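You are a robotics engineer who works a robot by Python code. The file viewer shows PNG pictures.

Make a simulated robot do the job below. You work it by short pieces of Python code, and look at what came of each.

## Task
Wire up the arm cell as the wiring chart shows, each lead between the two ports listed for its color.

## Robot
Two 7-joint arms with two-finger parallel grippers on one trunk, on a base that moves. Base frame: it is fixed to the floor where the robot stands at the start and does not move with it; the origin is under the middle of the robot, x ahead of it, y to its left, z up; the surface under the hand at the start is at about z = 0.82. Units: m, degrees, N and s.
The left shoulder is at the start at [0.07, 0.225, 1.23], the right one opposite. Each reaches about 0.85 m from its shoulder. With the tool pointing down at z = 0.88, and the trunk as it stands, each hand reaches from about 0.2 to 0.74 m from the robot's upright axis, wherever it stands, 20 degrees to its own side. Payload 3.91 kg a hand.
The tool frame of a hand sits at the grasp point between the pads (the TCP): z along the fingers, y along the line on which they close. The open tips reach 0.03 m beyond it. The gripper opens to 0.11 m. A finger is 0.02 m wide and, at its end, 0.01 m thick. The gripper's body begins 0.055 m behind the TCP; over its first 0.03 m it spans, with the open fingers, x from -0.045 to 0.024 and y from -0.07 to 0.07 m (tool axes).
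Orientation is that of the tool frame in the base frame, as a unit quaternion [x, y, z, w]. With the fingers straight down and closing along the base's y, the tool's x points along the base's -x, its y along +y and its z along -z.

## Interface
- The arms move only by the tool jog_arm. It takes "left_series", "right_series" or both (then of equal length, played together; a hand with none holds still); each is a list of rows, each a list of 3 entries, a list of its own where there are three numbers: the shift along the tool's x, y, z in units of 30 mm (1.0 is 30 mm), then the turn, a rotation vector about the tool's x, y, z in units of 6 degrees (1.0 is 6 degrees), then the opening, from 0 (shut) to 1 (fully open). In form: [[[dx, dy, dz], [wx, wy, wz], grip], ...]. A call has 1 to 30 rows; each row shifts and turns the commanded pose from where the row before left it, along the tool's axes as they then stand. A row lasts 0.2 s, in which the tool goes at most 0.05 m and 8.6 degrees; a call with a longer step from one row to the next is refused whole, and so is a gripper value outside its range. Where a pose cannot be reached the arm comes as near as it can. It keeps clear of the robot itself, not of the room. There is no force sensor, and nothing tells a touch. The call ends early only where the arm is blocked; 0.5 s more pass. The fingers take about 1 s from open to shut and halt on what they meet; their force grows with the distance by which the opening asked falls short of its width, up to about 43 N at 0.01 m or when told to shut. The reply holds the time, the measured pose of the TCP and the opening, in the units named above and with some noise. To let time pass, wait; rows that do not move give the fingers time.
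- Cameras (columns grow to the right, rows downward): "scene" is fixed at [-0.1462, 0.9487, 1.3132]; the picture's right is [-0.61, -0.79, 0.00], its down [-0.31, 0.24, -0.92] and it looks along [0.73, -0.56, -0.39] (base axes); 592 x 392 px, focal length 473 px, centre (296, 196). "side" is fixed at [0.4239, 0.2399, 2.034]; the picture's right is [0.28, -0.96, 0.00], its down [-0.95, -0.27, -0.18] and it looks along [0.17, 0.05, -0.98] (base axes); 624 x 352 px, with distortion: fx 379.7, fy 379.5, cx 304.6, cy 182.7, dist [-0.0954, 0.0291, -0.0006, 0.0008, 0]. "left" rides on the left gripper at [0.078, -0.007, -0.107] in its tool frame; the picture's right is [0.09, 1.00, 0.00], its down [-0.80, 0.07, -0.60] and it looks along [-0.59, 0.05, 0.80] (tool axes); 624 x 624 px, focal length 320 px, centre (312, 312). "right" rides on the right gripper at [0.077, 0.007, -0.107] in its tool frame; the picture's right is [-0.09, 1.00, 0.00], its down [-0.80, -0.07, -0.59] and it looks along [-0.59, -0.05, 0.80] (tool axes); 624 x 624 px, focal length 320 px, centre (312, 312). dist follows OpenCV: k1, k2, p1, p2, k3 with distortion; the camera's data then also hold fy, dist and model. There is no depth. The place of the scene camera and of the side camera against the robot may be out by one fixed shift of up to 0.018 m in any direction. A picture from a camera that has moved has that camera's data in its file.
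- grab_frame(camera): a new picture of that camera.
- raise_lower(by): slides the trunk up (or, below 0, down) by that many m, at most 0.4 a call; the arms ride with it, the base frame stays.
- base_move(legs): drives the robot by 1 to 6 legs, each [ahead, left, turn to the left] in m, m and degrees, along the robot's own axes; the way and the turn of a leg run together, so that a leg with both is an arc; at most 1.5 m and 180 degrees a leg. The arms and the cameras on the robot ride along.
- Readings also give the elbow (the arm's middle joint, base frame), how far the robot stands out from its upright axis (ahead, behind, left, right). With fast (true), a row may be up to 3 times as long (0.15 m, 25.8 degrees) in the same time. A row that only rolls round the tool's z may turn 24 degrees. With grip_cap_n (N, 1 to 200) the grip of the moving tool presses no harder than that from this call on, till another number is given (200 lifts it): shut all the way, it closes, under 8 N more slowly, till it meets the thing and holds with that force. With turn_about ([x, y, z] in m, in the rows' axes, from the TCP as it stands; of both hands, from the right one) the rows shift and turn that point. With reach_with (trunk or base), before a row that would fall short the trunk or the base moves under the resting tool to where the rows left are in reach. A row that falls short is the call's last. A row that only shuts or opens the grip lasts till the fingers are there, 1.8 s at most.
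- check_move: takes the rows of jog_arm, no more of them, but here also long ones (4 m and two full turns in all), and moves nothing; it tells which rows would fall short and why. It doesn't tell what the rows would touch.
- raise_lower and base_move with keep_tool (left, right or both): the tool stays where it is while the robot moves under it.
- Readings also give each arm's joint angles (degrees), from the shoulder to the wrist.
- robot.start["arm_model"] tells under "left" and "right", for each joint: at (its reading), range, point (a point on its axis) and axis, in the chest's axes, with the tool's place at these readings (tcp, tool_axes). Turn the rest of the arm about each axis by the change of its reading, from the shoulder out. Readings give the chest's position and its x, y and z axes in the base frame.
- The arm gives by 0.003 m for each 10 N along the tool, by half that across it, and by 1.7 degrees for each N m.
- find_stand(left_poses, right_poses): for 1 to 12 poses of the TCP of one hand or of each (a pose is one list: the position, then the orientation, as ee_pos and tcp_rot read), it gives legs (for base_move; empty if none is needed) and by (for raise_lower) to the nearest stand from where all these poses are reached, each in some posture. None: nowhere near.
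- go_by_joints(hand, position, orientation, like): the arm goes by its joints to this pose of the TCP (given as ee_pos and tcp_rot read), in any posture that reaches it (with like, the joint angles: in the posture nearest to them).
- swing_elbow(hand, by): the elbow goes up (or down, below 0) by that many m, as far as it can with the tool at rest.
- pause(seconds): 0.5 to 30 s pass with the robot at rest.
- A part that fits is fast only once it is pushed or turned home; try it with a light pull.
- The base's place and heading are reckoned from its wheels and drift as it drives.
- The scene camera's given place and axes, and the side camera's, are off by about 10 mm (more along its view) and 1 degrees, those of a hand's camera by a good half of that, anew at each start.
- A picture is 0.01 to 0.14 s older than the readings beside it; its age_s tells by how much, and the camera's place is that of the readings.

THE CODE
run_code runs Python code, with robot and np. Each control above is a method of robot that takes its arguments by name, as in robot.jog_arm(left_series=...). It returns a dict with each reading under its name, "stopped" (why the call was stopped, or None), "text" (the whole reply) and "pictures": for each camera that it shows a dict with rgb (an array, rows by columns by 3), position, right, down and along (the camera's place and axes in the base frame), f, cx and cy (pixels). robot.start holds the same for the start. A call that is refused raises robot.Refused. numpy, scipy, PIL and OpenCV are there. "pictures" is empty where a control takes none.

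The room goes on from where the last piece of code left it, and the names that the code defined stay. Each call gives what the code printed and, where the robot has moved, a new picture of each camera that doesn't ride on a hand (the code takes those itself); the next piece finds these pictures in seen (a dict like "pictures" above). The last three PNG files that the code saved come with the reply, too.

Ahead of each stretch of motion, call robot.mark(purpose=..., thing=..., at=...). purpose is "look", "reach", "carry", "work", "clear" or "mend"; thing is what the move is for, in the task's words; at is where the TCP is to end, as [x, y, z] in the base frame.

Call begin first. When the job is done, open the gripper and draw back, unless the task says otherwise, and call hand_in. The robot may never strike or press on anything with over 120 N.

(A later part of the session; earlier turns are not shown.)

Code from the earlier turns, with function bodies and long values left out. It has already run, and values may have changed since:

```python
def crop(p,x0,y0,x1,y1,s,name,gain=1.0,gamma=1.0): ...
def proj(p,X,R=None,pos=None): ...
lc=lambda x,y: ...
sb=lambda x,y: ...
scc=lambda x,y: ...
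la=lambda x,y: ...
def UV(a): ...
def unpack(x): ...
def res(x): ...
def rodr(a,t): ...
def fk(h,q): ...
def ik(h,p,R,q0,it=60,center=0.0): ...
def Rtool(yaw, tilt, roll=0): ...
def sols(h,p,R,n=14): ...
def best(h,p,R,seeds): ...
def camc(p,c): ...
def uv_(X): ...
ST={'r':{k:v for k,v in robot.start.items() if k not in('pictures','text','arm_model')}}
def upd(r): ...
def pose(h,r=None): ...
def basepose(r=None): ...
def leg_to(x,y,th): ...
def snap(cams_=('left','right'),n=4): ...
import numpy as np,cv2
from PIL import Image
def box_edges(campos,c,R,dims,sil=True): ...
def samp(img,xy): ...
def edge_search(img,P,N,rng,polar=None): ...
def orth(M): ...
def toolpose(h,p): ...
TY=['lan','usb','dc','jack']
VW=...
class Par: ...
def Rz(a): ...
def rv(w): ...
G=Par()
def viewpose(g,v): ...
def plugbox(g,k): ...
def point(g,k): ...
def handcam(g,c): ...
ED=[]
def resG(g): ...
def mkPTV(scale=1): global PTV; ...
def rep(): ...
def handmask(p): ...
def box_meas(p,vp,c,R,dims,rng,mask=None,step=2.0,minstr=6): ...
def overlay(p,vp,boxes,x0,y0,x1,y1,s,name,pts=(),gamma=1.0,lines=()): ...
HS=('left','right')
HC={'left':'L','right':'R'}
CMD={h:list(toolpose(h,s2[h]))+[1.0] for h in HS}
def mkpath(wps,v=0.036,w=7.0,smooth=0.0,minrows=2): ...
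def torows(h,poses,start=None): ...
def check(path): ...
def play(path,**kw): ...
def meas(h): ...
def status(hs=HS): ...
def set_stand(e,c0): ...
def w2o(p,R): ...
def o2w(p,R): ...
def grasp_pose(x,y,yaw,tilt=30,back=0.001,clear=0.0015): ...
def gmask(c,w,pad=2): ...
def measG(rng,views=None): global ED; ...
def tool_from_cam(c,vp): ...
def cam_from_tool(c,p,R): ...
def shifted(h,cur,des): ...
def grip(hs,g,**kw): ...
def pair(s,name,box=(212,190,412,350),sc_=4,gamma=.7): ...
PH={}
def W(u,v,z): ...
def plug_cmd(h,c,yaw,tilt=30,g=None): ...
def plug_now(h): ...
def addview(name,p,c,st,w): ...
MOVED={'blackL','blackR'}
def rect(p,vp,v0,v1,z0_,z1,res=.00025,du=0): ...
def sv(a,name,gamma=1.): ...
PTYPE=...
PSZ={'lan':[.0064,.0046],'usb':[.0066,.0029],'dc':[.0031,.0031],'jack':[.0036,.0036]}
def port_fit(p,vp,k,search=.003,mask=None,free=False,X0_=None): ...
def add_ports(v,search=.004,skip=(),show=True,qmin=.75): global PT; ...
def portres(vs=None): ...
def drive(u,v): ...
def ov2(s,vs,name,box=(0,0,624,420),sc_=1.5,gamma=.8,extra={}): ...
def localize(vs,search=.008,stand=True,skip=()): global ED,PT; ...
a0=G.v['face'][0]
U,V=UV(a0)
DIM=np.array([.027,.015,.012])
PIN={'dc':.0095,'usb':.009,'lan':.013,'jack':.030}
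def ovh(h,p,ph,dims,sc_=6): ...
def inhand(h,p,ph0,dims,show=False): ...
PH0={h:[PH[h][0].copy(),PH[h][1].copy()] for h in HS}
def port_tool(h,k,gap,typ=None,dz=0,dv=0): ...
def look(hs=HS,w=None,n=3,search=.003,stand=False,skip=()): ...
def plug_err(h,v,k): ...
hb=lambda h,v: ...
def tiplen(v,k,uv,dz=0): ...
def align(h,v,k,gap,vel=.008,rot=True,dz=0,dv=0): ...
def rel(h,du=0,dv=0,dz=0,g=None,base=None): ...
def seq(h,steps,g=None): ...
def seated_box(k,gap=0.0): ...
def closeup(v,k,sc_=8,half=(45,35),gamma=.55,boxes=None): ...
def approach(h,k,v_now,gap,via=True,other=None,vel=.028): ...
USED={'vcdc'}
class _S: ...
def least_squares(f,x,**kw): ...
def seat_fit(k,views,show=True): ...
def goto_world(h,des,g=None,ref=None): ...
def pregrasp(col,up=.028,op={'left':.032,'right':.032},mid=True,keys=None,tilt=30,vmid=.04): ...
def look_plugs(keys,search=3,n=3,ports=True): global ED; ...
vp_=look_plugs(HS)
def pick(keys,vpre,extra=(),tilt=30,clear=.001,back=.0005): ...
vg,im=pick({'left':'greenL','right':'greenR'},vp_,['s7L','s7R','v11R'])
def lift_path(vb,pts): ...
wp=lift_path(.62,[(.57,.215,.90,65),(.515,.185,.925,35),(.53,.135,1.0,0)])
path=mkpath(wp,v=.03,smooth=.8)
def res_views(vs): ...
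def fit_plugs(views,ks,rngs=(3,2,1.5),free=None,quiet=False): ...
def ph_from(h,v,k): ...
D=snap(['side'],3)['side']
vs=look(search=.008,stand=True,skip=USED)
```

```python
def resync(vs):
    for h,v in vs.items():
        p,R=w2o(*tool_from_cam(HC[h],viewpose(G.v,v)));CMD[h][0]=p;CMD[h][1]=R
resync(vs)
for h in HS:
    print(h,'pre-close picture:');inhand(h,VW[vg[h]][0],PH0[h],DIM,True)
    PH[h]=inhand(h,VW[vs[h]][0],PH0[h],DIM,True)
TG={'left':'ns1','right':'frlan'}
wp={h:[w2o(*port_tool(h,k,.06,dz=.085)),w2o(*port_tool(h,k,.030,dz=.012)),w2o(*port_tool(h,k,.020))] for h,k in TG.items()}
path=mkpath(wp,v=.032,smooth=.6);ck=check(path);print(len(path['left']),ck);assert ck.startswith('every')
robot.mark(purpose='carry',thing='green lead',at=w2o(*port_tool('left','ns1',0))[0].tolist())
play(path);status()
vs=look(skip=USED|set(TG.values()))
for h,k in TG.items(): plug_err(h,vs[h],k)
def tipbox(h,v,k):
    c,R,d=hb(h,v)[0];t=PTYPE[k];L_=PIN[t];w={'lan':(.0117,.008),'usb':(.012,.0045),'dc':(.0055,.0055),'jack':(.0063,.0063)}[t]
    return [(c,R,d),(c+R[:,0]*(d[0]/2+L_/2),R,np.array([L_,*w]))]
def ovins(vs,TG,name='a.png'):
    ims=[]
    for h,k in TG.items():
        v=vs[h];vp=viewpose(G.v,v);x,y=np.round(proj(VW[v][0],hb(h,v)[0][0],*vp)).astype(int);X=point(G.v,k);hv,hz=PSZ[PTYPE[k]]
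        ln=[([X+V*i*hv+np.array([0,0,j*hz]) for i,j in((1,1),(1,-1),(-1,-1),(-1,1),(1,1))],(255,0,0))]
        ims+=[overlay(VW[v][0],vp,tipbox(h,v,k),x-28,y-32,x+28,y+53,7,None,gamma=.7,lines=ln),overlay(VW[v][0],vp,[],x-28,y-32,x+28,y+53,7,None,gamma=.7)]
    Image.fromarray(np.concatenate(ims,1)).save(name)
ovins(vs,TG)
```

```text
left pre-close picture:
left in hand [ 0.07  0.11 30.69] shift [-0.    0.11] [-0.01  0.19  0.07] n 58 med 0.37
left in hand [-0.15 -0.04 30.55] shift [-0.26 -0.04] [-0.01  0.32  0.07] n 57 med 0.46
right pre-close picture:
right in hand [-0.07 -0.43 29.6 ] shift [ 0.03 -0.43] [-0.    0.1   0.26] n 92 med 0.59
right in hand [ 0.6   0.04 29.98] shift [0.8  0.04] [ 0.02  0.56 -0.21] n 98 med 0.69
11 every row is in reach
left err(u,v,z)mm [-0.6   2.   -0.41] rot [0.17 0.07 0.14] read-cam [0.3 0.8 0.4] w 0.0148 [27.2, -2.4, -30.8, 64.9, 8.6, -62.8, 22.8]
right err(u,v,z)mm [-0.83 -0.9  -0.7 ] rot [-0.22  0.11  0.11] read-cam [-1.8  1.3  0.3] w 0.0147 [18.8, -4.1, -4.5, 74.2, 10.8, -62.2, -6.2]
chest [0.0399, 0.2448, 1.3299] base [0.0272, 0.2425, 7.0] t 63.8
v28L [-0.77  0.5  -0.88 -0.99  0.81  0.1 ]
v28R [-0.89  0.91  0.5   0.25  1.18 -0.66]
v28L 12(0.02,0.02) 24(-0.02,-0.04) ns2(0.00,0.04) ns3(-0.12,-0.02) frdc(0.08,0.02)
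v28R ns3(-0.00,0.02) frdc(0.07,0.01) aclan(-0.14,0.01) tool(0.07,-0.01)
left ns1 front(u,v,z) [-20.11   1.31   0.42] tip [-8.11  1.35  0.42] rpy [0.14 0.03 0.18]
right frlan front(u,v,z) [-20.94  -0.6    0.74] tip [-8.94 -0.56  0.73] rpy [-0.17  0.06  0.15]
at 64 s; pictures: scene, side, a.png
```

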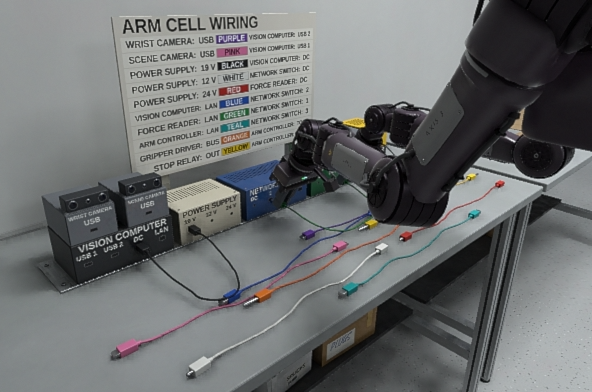

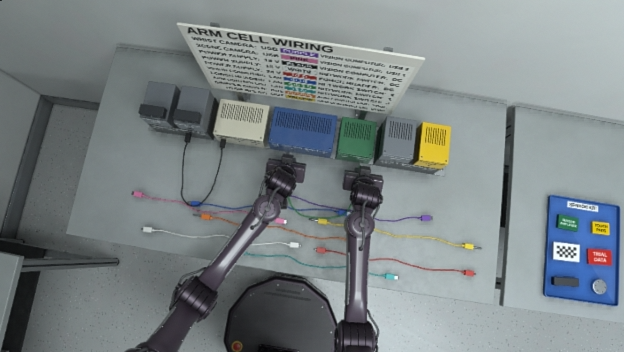

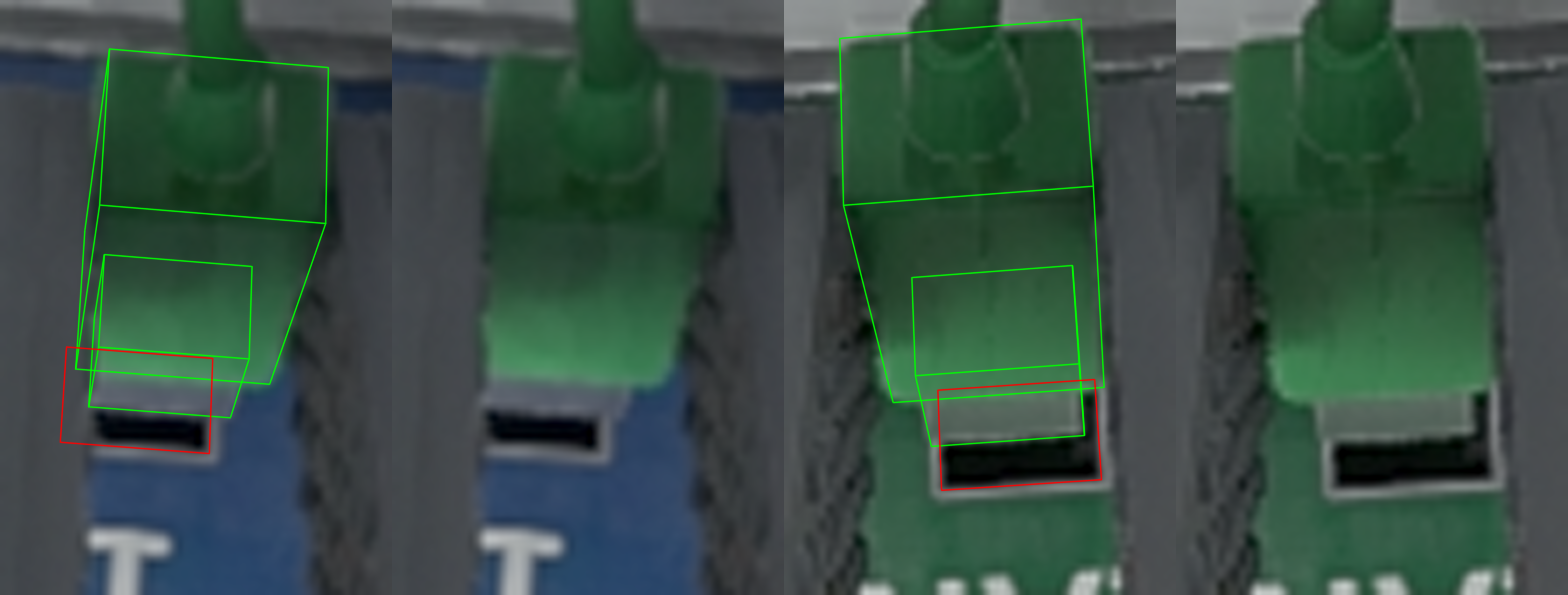

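```python
BZ={'left':.25,'right':0.}   # mm by which the plug is aimed higher
def close_in(vs,TG,tipgap=2.5,gain=.9):
    path={}
    for h,k in TG.items():
        f=plug_err(h,vs[h],k);du=-f[0]-PIN[PTYPE[k]]*1e3-tipgap;dv=-f[1]*gain;dz=(BZ[h]-f[2])*gain
        path.update(seq(h,[(du*.5,dv,dz),(du,dv,dz)]))
    play(path)
close_in(vs,TG)
vs=look(skip=USED|set(TG.values()))
F={h:plug_err(h,vs[h],k) for h,k in TG.items()}
ovins(vs,TG)
```

```text
left ns1 front(u,v,z) [-20.11   1.31   0.42] tip [-8.11  1.35  0.42] rpy [0.14 0.03 0.18]
right frlan front(u,v,z) [-20.94  -0.6    0.74] tip [-8.94 -0.56  0.73] rpy [-0.17  0.06  0.15]
v29L [-0.5   1.15 -0.12 -0.58  0.45 -0.57]
v29R [-0.63 -0.04  0.14 -0.39  0.81  0.33]
v29L 12(0.03,0.02) 24(0.01,-0.04) nsdc(-0.02,0.00) ns2(0.00,0.03) ns3(-0.10,0.02) frdc(0.06,-0.02)
v29R ns3(-0.03,0.03) frdc(0.05,-0.01) aclan(-0.09,-0.02) tool(0.06,0.02)
left ns1 front(u,v,z) [-14.44  -0.15   0.45] tip [-2.44 -0.11  0.46] rpy [ 0.13 -0.05  0.17]
right frlan front(u,v,z) [-14.09   1.05   0.02] tip [-2.09  1.08 -0.  ] rpy [-0.17  0.12  0.14]
at 65 s; pictures: scene, side, a.png
```

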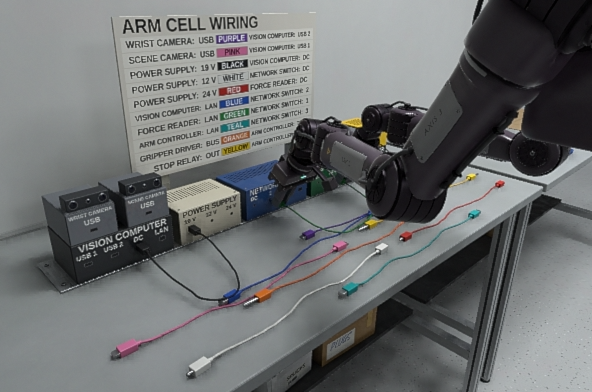

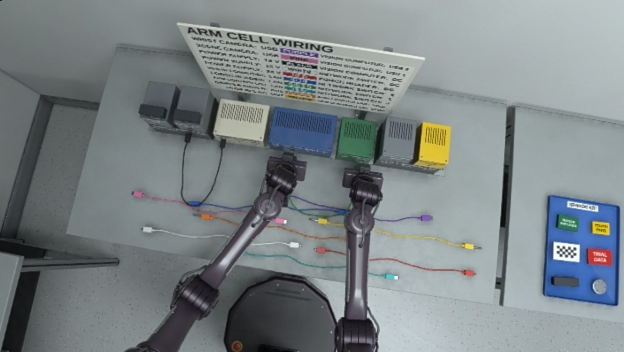

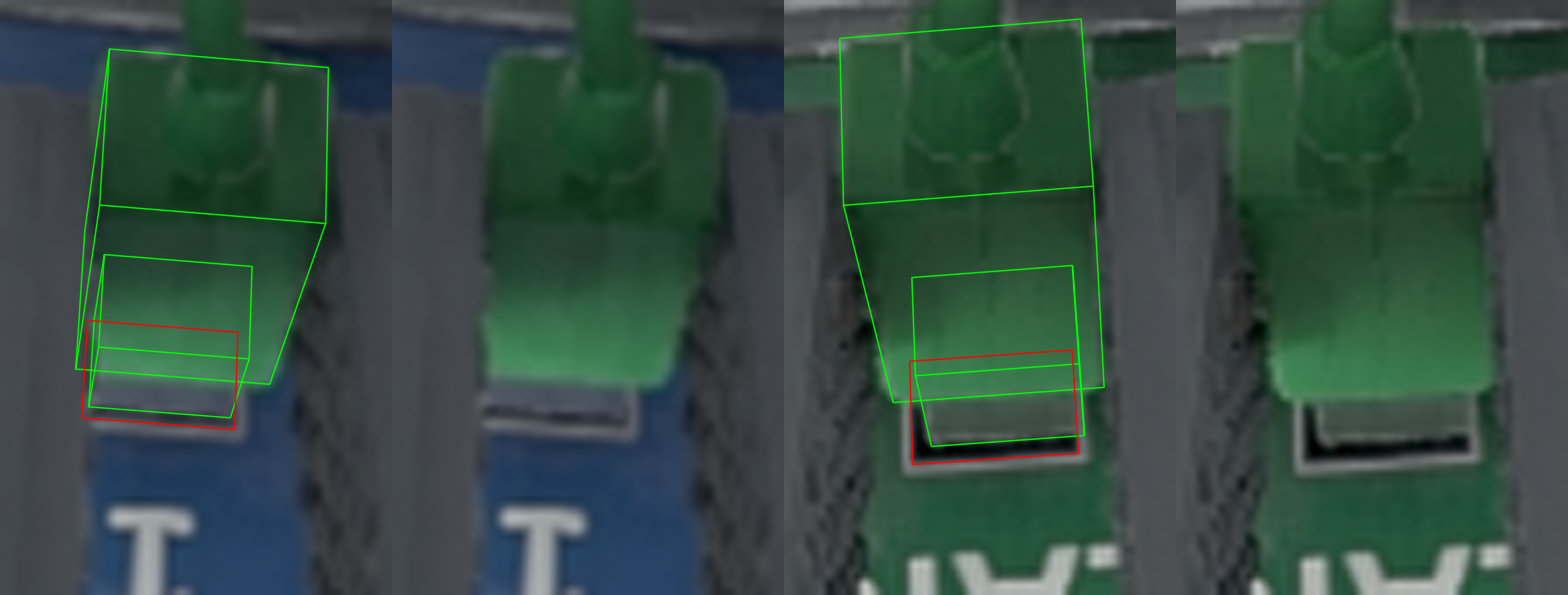

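```python
robot.mark(purpose='work',thing='green lead',at=w2o(*port_tool('left','ns1',0))[0].tolist())
path={**seq('left',[(.7,.1,-.1),(2,.1,-.1),(4,.1,-.1),(6.5,.1,-.1)]),**seq('right',[(.5,-.75,.1),(1.7,-.75,.1),(3.7,-.75,.1),(6.2,-.75,.1)])}
play(path)
vs=look(skip=USED|set(TG.values()))
F={h:plug_err(h,vs[h],k) for h,k in TG.items()}
ovins(vs,TG)
```

```text
v30L [-0.46  0.64 -0.53 -0.37  0.49 -0.11]
v30R [-0.33 -0.52 -1.06  0.37  0.36 -1.08]
v30L 12(0.01,0.04) 24(0.00,-0.04) nsdc(-0.01,-0.03) ns2(0.03,0.02) ns3(-0.09,0.02) frdc(0.05,0.01)
v30R ns3(-0.05,-0.00) frdc(0.12,-0.03) aclan(-0.06,0.02) tool(0.00,0.02)
left ns1 front(u,v,z) [-9.64 -0.06  0.02] tip [ 2.36 -0.02 -0.03] rpy [0.2  0.24 0.21]
right frlan front(u,v,z) [-8.82 -0.1   0.68] tip [ 3.18 -0.06  0.61] rpy [-0.13  0.36  0.17]
at 66 s; pictures: scene, side, a.png
```

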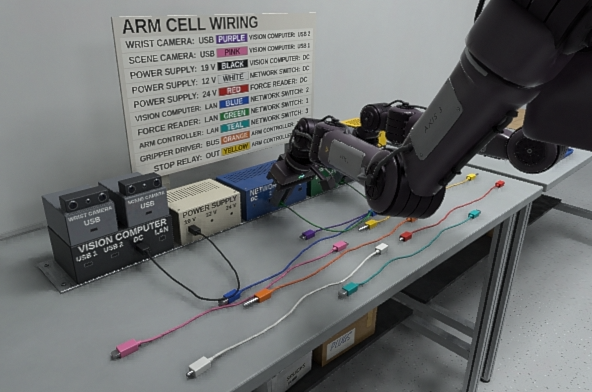

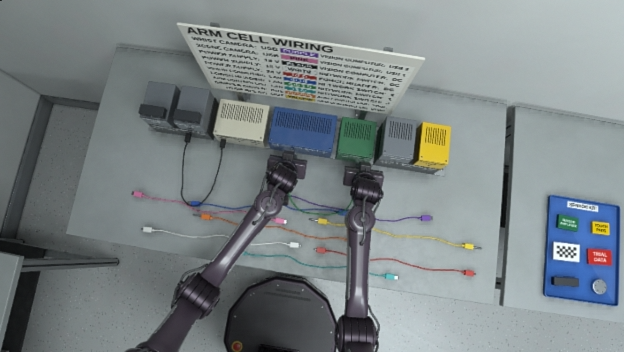

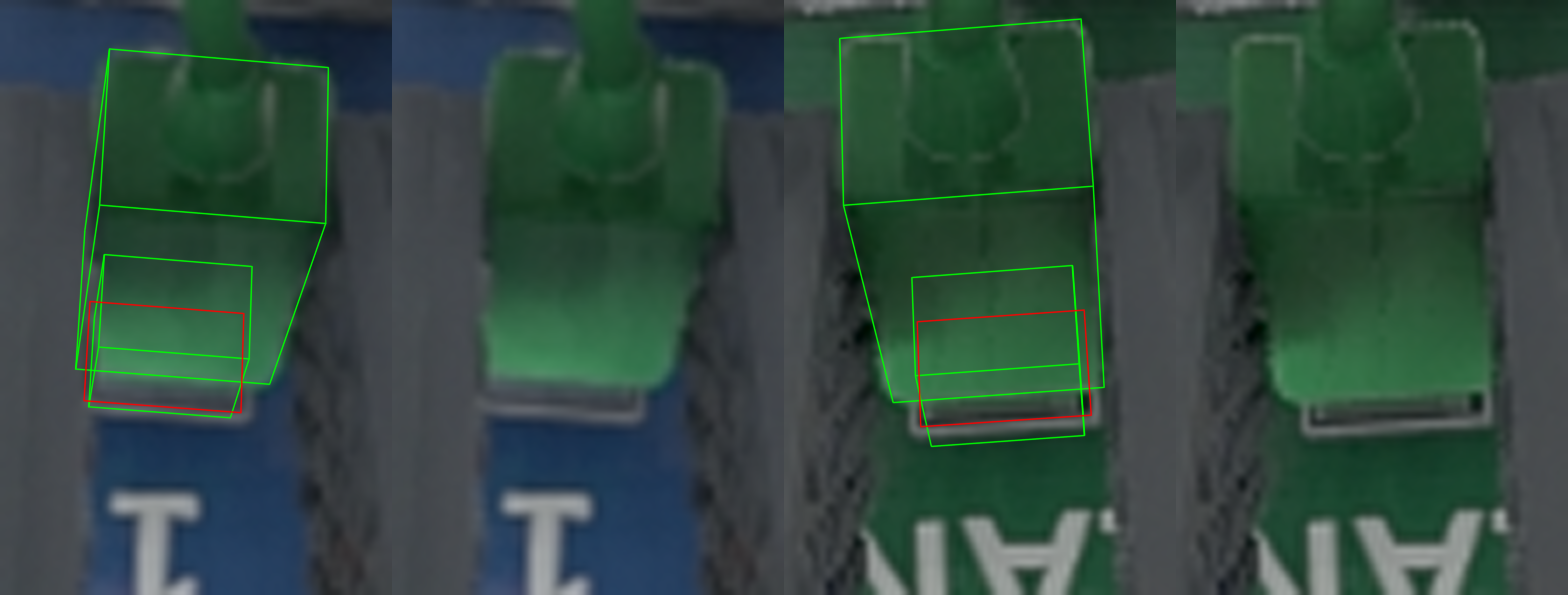

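```python
def both(steps,hs=HS,g=None):
    path={}
    for h in hs: path.update(seq(h,[(s,0,0) for s in steps],g))
    return path
play(both([3,6,9,12,14]));status()
vs=look(skip=USED|set(TG.values()))
F={h:plug_err(h,vs[h],k) for h,k in TG.items()}
for h in HS: inhand(h,VW[vs[h]][0],PH0[h],DIM,True)
```

```text
left err(u,v,z)mm [-5.72 -0.44 -0.27] rot [0.25 0.75 0.15] read-cam [ 1.1  1.5 -1.2] w 0.0148 [32.6, -5.1, -28.5, 55.6, 6.7, -60.4, 22.7]
right err(u,v,z)mm [-6.22  0.25  0.87] rot [-0.12  0.87  0.06] read-cam [-0.1  0.   0.6] w 0.0147 [24.5, -4.5, -3.7, 66.1, 10.0, -60.9, -5.7]
chest [0.0327, 0.2439, 1.3322] base [0.0269, 0.2425, 7.0] t 67.2
v31L [-0.49  0.63 -0.37  0.95  0.68 -0.91]
v31R [ 0.    0.27 -1.11  0.04  0.11 -1.86]
v31L 24(0.01,-0.02) nsdc(0.01,0.02) ns2(0.05,0.02) ns3(-0.05,-0.00)
v31R ns3(-0.01,-0.00) frdc(0.08,-0.03) aclan(-0.11,0.03) tool(0.04,0.01)
left ns1 front(u,v,z) [-0.57 -0.28  0.11] tip [11.43 -0.24 -0.04] rpy [0.25 0.72 0.19]
right frlan front(u,v,z) [-1.63  0.17  0.74] tip [10.37  0.19  0.56] rpy [-0.17  0.87  0.1 ]
left in hand [-0.43  0.12 30.38] shift [-0.59  0.12] [-0.    0.11 -0.03] n 55 med 0.33
right in hand [ 0.55 -0.05 29.95] shift [ 0.74 -0.05] [ 0.02 -0.31 -0.21] n 99 med 0.8
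at 67 s; pictures: scene, side
```

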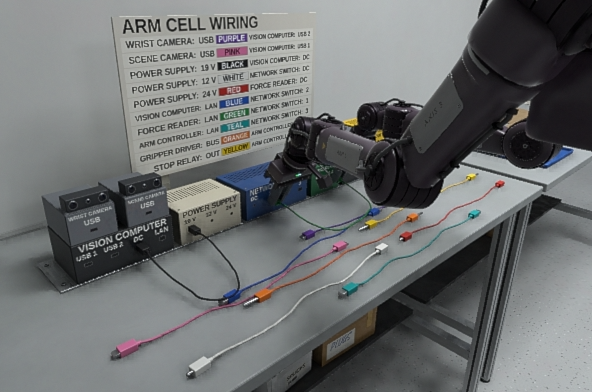

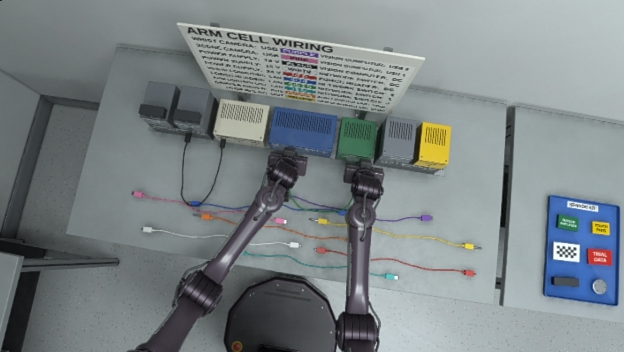

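```python
play(both([1.3,2.5]))
vs=look(skip=USED|set(TG.values()))
F1={h:plug_err(h,vs[h],k) for h,k in TG.items()}
if all(F1[h][0]-F[h][0]<.5 for h in HS):
    play(both([-4,-8.5,-11.5]));status()
    vs=look(skip=USED|set(TG.values()))
    F2={h:plug_err(h,vs[h],k) for h,k in TG.items()}
```

```text
v32L [-0.82  0.47 -2.78 -0.28  1.18 -1.33]
v32R [-0.56 -0.67 -0.05 -0.23  0.76 -0.6 ]
v32L 24(0.07,-0.07) nsdc(-0.05,-0.01) ns2(0.00,0.05) ns3(-0.03,0.05)
v32R ns3(-0.05,0.02) frdc(0.10,-0.02) aclan(-0.09,0.02) tool(0.03,0.00)
left ns1 front(u,v,z) [-0.51 -0.23  0.14] tip [11.49 -0.21 -0.04] rpy [0.3  0.82 0.08]
right frlan front(u,v,z) [-1.61  0.14  0.8 ] tip [10.39  0.17  0.56] rpy [-0.15  1.15  0.13]
left err(u,v,z)mm [ 2.26 -0.99 -1.13] rot [-0.11 -0.14 -0.05] read-cam [-0.4  2.  -0.3] w 0.0148 [30.5, -4.1, -29.2, 59.1, 7.3, -60.4, 22.6]
right err(u,v,z)mm [0.89 0.56 1.19] rot [-0.06  0.    0.12] read-cam [-0.9 -0.3  2. ] w 0.0147 [22.5, -4.4, -3.8, 69.1, 10.1, -60.7, -5.8]
chest [0.039, 0.2442, 1.3307] base [0.034, 0.2468, 6.9] t 68.8
v33L [-0.91  1.3  -0.88  1.61  1.19 -0.41]
v33R [ 0.03 -0.51 -0.01 -0.18 -0.06 -0.17]
v33L 24(0.02,-0.03) nsdc(-0.00,0.03) ns2(0.07,0.02) ns3(-0.04,0.01)
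v33R ns3(-0.05,0.02) frdc(0.10,-0.03) aclan(-0.09,0.00) tool(0.04,0.00)
left ns1 front(u,v,z) [-0.57 -0.24  0.  ] tip [11.43 -0.23  0.04] rpy [-0.12 -0.19  0.04]
right frlan front(u,v,z) [-1.67  0.13  0.62] tip [10.33  0.15  0.62] rpy [-0.07  0.01  0.1 ]
at 69 s; pictures: scene, side
```

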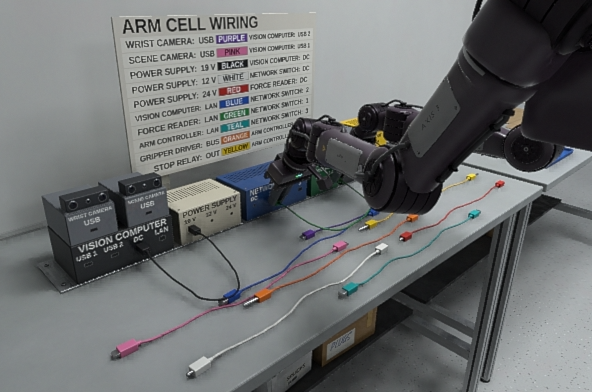

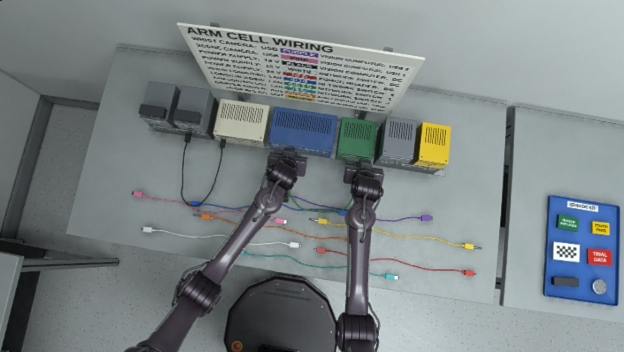

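```python
USED|=set(TG.values())
def release(hs,neutral=2.0,op=.034):
    path={}
    for h in hs: path.update(seq(h,[(neutral,0,0)]*3,g=op/.11))
    play(path)
def out_wp(h):
    c,yaw=plug_now(h);return plug_cmd(h,W(c[0]-.016,c[1],c[2]+.032),a0)
robot.mark(purpose='clear',thing='green lead',at=W(.64,.36,.97).tolist())
release(HS)
wp={'left':[out_wp('left'),plug_cmd('left',W(.64,.37,.945),a0+np.radians(35))],'right':[out_wp('right'),plug_cmd('right',W(.64,.075,.935),a0-np.radians(35))]}
play(mkpath(wp,v=.03,smooth=.6));status()
vs=look(skip=USED)
for k in('ns1','frlan'):
    for v in vs.values():
        try: seat_fit(k,[v])
        except Exception as e: pass
ov2(None,list(vs.values()),'a.png',gamma=.8)
D=snap(['side','scene'],3);crop(D['scene'],130,170,450,330,5,'b.png')
```

```text
left err(u,v,z)mm [0.42 1.7  1.29] rot [ 0.   -0.22 -0.16] read-cam [ 0.2 -0.4  1. ] w 0.0337 [29.8, 16.2, -51.8, 91.1, 38.1, -94.5, 43.5]
right err(u,v,z)mm [-0.03  0.75  0.76] rot [ 0.04 -0.18  0.28] read-cam [-0.4  0.1  0.5] w 0.0335 [27.8, 16.6, -50.1, 89.5, 59.8, -91.6, 21.0]
chest [0.0388, 0.2441, 1.3299] base [0.033, 0.2426, 7.0] t 72.8
v34L [ 1.59 -0.12 -0.41  0.03 -0.79 -0.29]
v34R [ 0.07 -0.27 -0.24 -0.15 -0.43  0.6 ]
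v34L 12(-0.02,-0.05) nsdc(0.06,-0.02) ns2(-0.04,0.02)
v34R ns3(-0.05,0.01) frdc(0.04,-0.03) aclan(0.07,0.02) bus(-0.05,-0.00)
ns1 ['v34L'] t [-0.48 -0.61  0.23] +- 0.32 r [-3.4 -0.6 -0.8] 91 0.45
frlan ['v34R'] t [-0.04  0.06  0.01] +- 0.31 r [0.4 0.2 0.9] 53 0.15
at 73 s; pictures: scene, side, a.png, b.png
```

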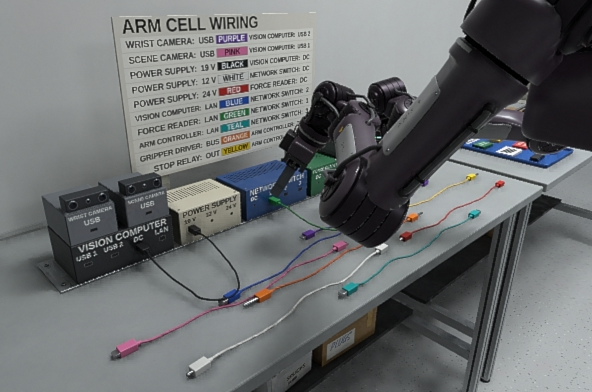

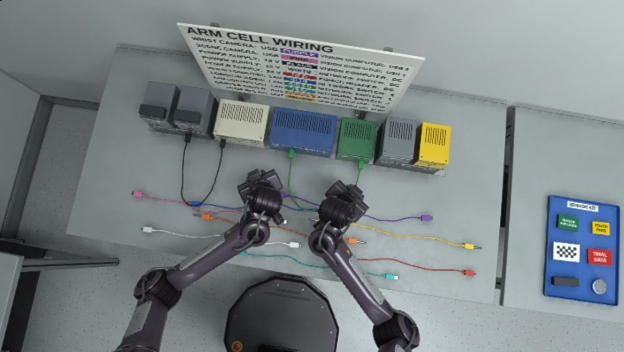

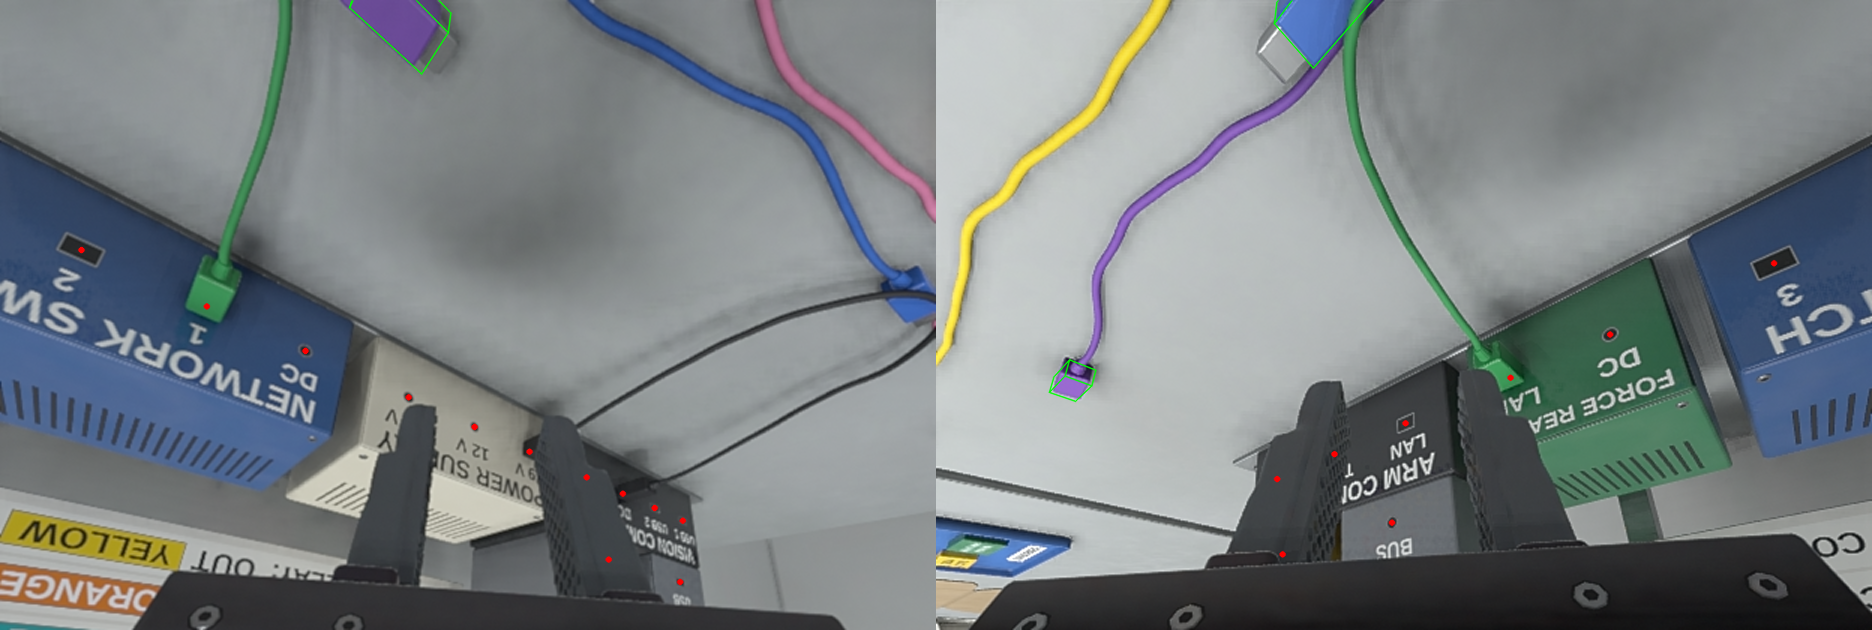

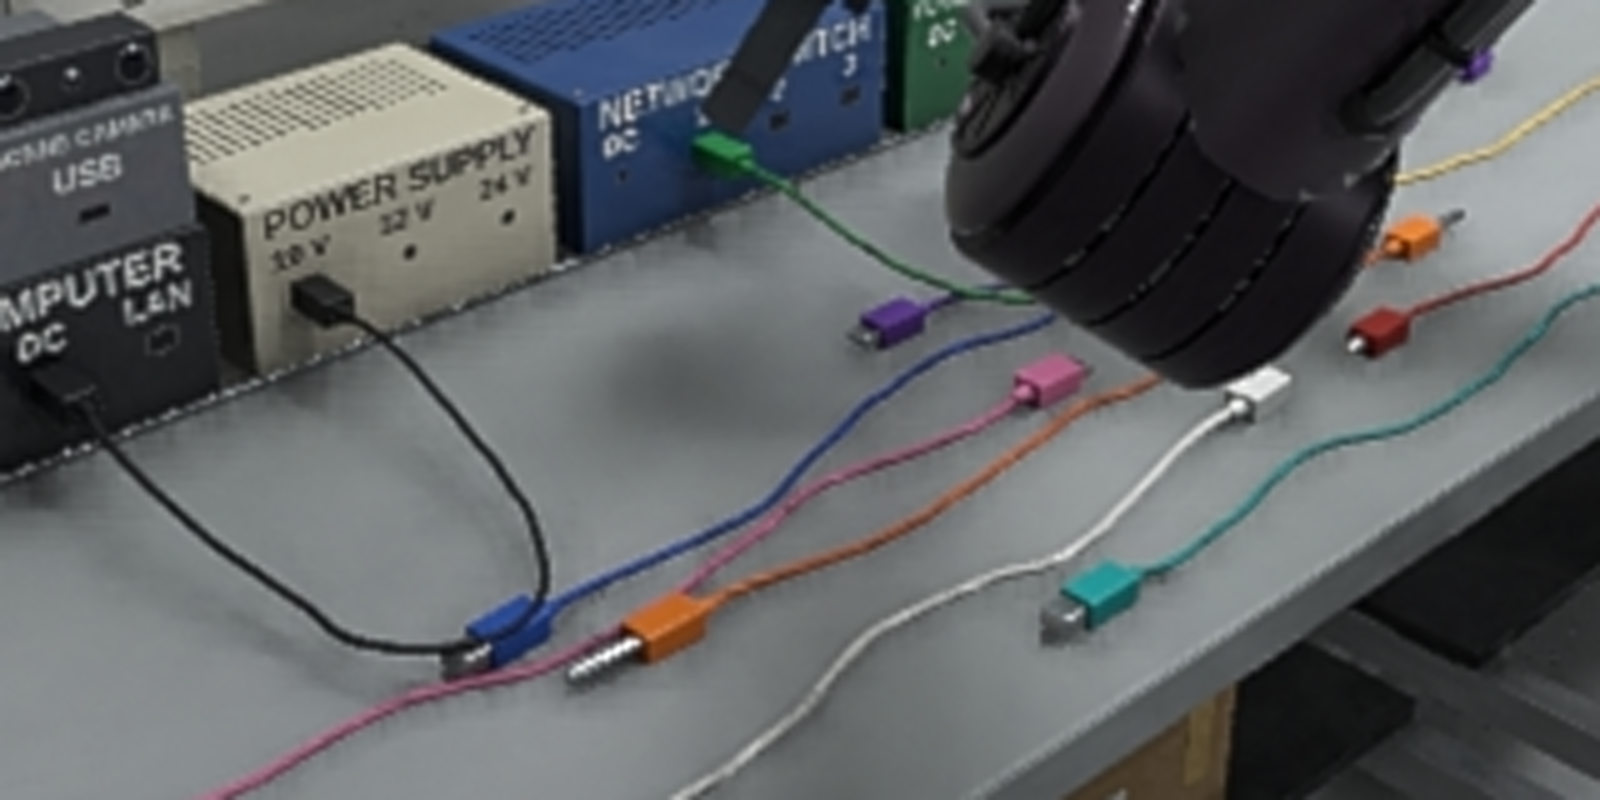

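```python
def ortho(v,u0,u1,v0,v1,z=None,res=.0003,p=None,vp=None):
    z=G.v['z0'][0]+.003 if z is None else z
    p=p or VW[v][0];vp=vp or viewpose(G.v,v)
    vs_=np.arange(v1,v0,-res)-res/2;us=np.arange(u1,u0,-res)-res/2
    X=us[:,None,None]*U+vs_[None,:,None]*V+[0,0,z];xy=proj(p,X,*vp).astype(np.float32)-.5
    xy[((X-vp[1])@vp[0][:,2])<.01]=-10
    a=np.ascontiguousarray(np.clip(cv2.remap(p['avg'].astype(np.float32),xy[...,0],xy[...,1],cv2.INTER_CUBIC),0,255).astype(np.uint8))
    for u in np.arange(np.ceil(u0*50)/50,u1,.02):
        y=int((u1-u)/res);cv2.line(a,(0,y),(10,y),(255,255,0),1);cv2.putText(a,'%.2f'%u,(12,y+4),0,.4,(255,255,0),1)
    for w in np.arange(np.ceil(v0*50)/50,v1,.02):
        x=int((v1-w)/res);cv2.line(a,(x,0),(x,10),(255,255,0),1);cv2.putText(a,'%.2f'%w,(x-14,22),0,.4,(255,255,0),1)
    return a,(u1,v1,res)
def foot(o,k,op,back=.0005):
    a,(u1,v1,res)=o;x,y,yaw=G.v[k];R=Rz(yaw)
    for sg in(-1,1):
        for (xa,xb,col) in((-.0085,.0085,(0,255,0)),):
            pts=[uv_(np.array([x,y,0])+R@[i-back,sg*j,0]) for i,j in((xa,op/2),(xb,op/2),(xb,op/2+.0102),(xa,op/2+.0102))]
            cv2.polylines(a,[np.array([[(v1-q[1])/res,(u1-q[0])/res] for q in pts]).round().astype(np.int32)],True,col,1)
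    return a
p,R=w2o(*grasp_pose(*G.v['blueR']))
wp={'right':[(p+[0,0,.04],R,.024/.11)],'left':[plug_cmd('left',W(.57,.475,.885),a0+np.radians(92),30,.03/.11)]}
path=mkpath(wp,v=.03);ck=check(path);print(len(path['left']),ck);assert ck.startswith('every')
robot.mark(purpose='reach',thing='blue lead',at=p.tolist())
play(path);status()
vp_=look_plugs(HS);fit_plugs(['v27R']+list(vp_.values()),['blueR'])
ov2(None,list(vp_.values()),'a.png',box=(60,30,560,400),sc_=1.8)
a=foot(ortho(vp_['right'],.53,.66,.02,.19,res=.00025),'blueR',.022);b=ortho(vp_['left'],.49,.62,.42,.64,res=.00025)[0]
Image.fromarray(np.concatenate([b[:520],a[:520]],1)).save('b.png')
```

```text
11 every row is in reach
left err(u,v,z)mm [-0.65  2.63 -0.62] rot [-0.13  0.14 -0.13] read-cam [ 1.2 -0.8 -0. ] w 0.0307 [34.6, 21.6, -60.8, 78.1, 54.9, -114.6, 79.9]
right err(u,v,z)mm [ 0.41  1.41 -0.04] rot [ 0.08 -0.05 -0.23] read-cam [ 0.8 -0.1  1.1] w 0.0248 [40.5, 5.8, -68.7, 59.8, 66.1, -113.5, 73.6]
chest [0.0394, 0.2455, 1.3299] base [0.033, 0.2426, 7.0] t 76.0
blueR [0.5859 0.0962] -89.4
v27R [ 2.19  0.27  0.13  0.04 -0.03  0.56] [-0.04]
v35L [-0.33 -0.48 -0.42 -0.15  0.52 -1.03] [-0.11]
v35R [ 0.25  0.6  -0.41 -0.37  0.16  0.89] [0.17]
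at 76 s; pictures: scene, side, a.png, b.png
```

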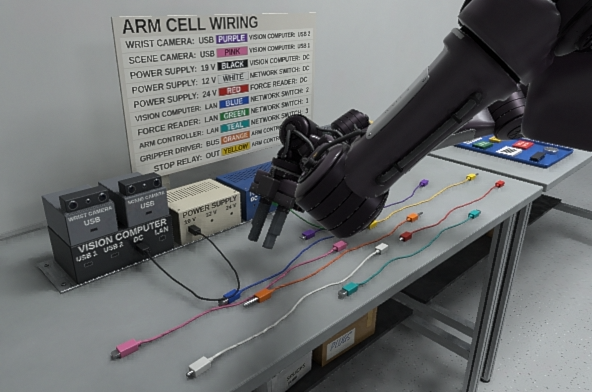

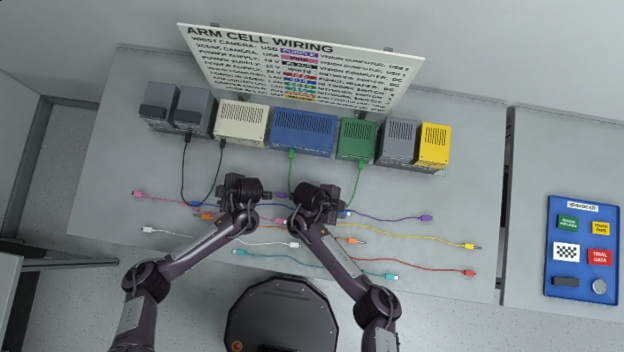

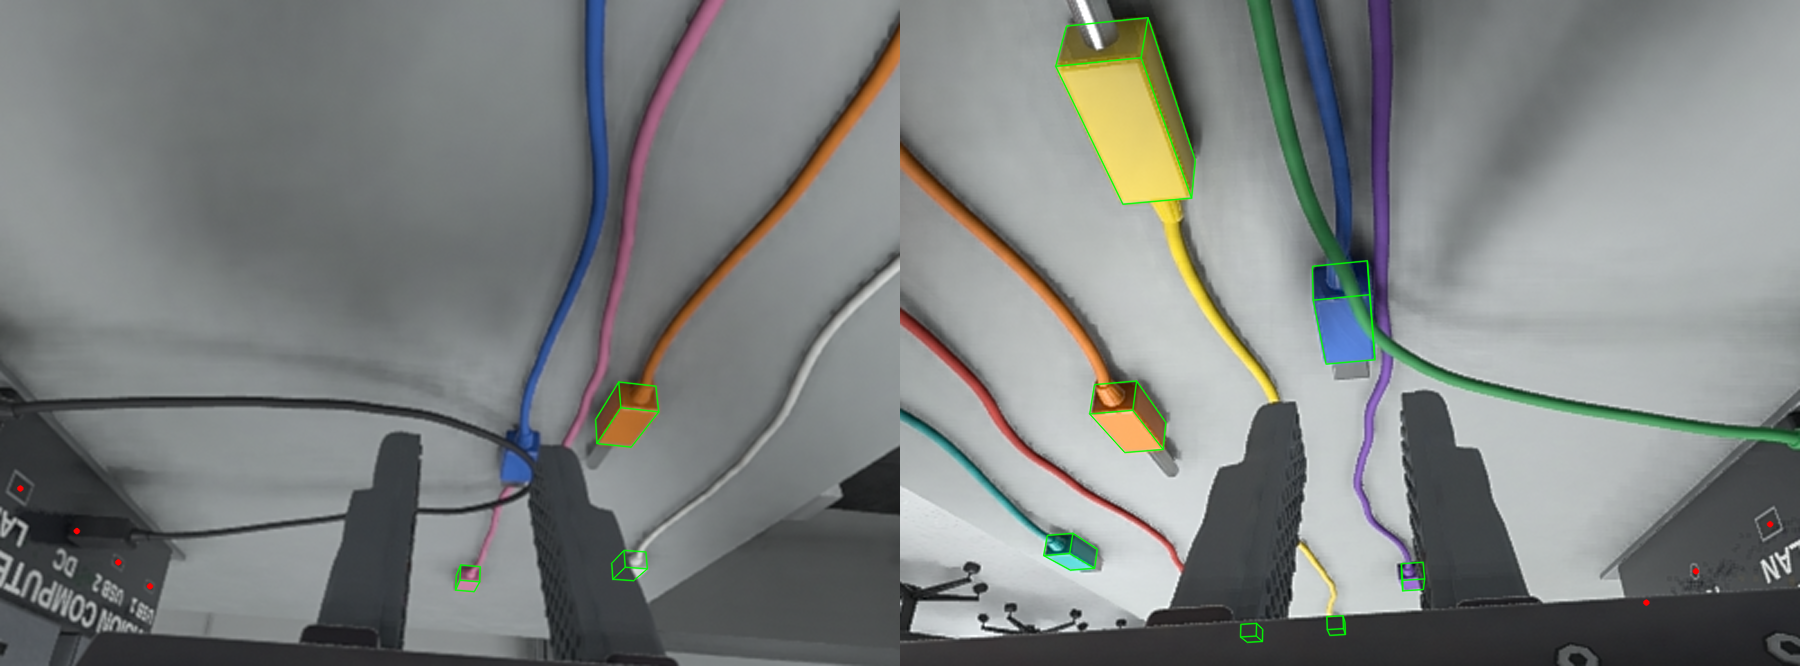

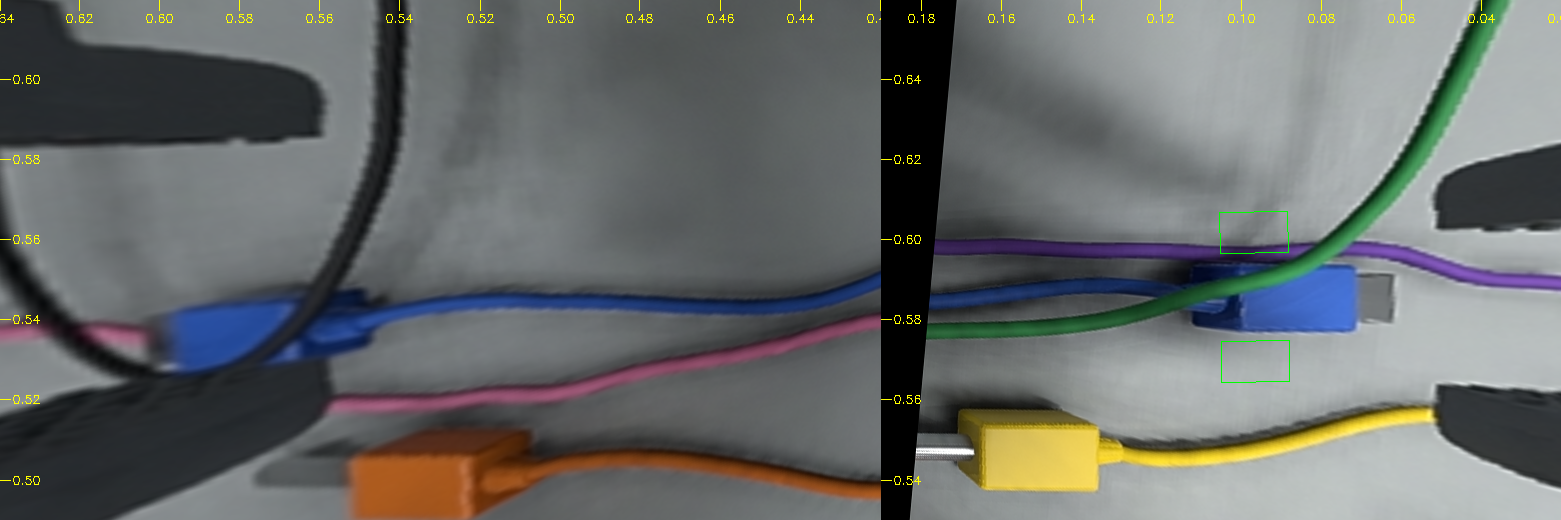

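```python
HUE=dict(green=(60,75),blue=(105,120),purple=(128,145),pink=(155,175),yellow=(22,32),orange=(7,17),teal=(82,95),red=(176,185))
def colmask(p,col):
    hsv=cv2.cvtColor(np.clip(p['avg'],0,255).astype(np.uint8),cv2.COLOR_RGB2HSV);lo,hi=HUE[col];h=hsv[...,0].astype(int)
    return (((h>=lo)&(h<=hi))|((h+180>=lo)&(h+180<=hi)))&(hsv[...,1]>70)&(hsv[...,2]>40)
def carve(views,col,u0,u1,v0,v1,z1=.05,res=.001):
    g=np.stack(np.meshgrid(np.arange(u0,u1,res),np.arange(v0,v1,res),G.v['z0'][0]+np.arange(.001,z1,res),indexing='ij'),-1).reshape(-1,3)
    X=g[:,:1]*U+g[:,1:2]*V+g[:,2:]*[0,0,1];ok=np.ones(len(X),bool)
    for v in views:
        m=colmask(VW[v][0],col);xy=np.floor(proj(VW[v][0],X,*viewpose(G.v,v))).astype(int);ins=(xy>=0).all(1)&(xy<624).all(1)
        ok&=ins;ok[ok]&=m[xy[ok,1],xy[ok,0]]
    return g[ok]
g=carve(['v34R','v35R'],'green',.57,.70,.04,.15)
for u in np.arange(.58,.70,.006):
    s=g[np.abs(g[:,0]-u)<.001]
    if len(s):print(round(u,3),s[:,1].mean().round(4),(s[:,2].mean()-G.v['z0'][0]).round(4),len(s))
```

```text
0.592 0.1038 0.0156 39
0.598 0.0945 0.0167 31
0.604 0.0888 0.0179 27
0.61 0.0843 0.019 26
0.616 0.0813 0.0205 26
0.622 0.0792 0.0216 23
0.628 0.0774 0.0225 21
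0.634 0.0755 0.0237 22
0.64 0.0739 0.0243 23
0.646 0.0725 0.0255 23
0.652 0.0712 0.0267 23
0.658 0.0709 0.0283 24
0.664 0.0698 0.0292 24
0.67 0.0692 0.0307 24
0.676 0.0685 0.0318 27
0.682 0.0682 0.0334 24
0.688 0.0678 0.0349 27
0.694 0.0676 0.0366 26
at 76 s; pictures: none, as the robot has not moved
```

```python
h='right';cur=tool_from_cam('R',viewpose(G.v,vp_[h]));gp,gR=grasp_pose(*G.v['blueR'],clear=.005,back=0);fw=Rz(G.v['blueR'][2])[:,0]
w=[(*shifted(h,cur,(gp+fw*.028+[0,0,.02],gR)),.023/.11),(*shifted(h,cur,(gp+fw*.028,gR)),.023/.11),(*shifted(h,cur,(gp,gR)),.023/.11)]
path=mkpath({h:w},v=.014,smooth=.25);ck=check(path);print(len(path[h]),ck);assert ck.startswith('every')
play(path);status([h])
v1=look_plugs([h]);
Image.fromarray(overlay(VW[v1[h]][0],viewpose(G.v,v1[h]),[plugbox(G.v,'blueR')],212,130,442,340,4,None,gamma=.8)).save('a.png')
```

```text
8 every row is in reach
right err(u,v,z)mm [-0.05  1.42  0.68] rot [ 0.08 -0.01 -0.15] read-cam [1.3 1.8 0.1] w 0.0226 [36.0, 0.9, -61.3, 52.5, 64.8, -103.3, 71.8]
chest [0.0394, 0.2456, 1.3299] base [0.033, 0.2426, 7.0] t 78.8
at 79 s; pictures: scene, side, a.png
```

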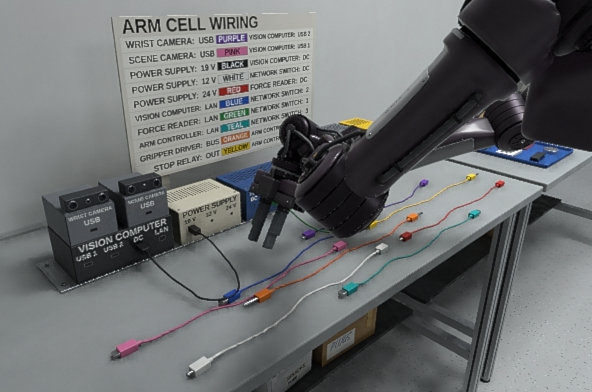

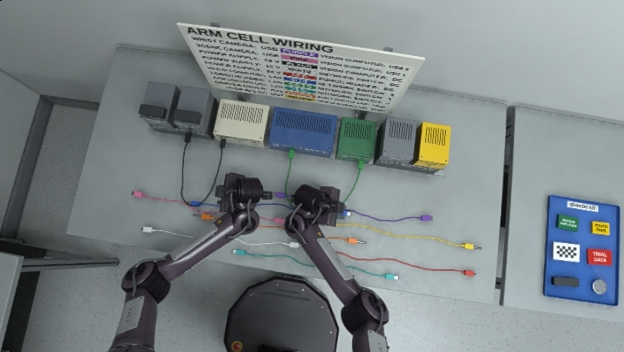

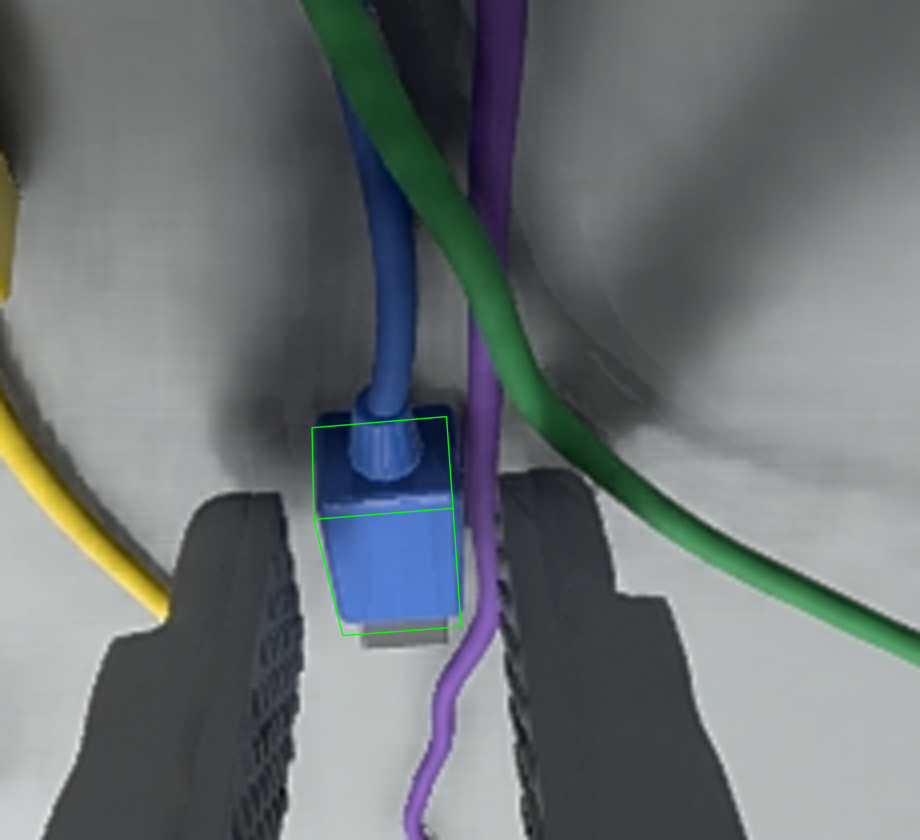

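```python
def freeplug(k,sig=(.02,.02,.2)): G.add(k,G.v[k].copy(),sig)
freeplug('blueR');fit_plugs([v1[h]],['blueR'],rngs=(5,3,1.5))
cur=tool_from_cam('R',viewpose(G.v,v1[h]));gp,gR=grasp_pose(*G.v['blueR'],clear=.005,back=0.0005)
p,R=shifted(h,cur,(gp-U*.0105,gR));print(uv_(p-CMD[h][0])*1e3)
play(mkpath({h:[(p,R,.0195/.11)]},v=.005))
v2=look_plugs([h]);G.v['blueR'][:2]-=U[:2]*.008;freeplug('blueR');fit_plugs([v2[h]],['blueR'],rngs=(6,3,1.5))
print(ph_from(h,v2[h],'blueR')[0]*1e3,ST['r']['right_width'])
Image.fromarray(overlay(VW[v2[h]][0],viewpose(G.v,v2[h]),[plugbox(G.v,'blueR')],212,130,442,340,4,None,gamma=.8)).save('a.png')
```

```text
blueR [0.5858 0.0957] -90.2
v36R [ 0.07 -0.43  0.1   0.32  1.02  0.95] [0.15]
[-10.3663   0.4964  -1.5227]
blueR [0.5753 0.0959] -96.5
v37R [-0.69  0.55  0.23  0.71  1.32  0.96] [0.13]
[ 0.7989  0.3718 32.9478] 0.0197
at 80 s; pictures: scene, side, a.png
```

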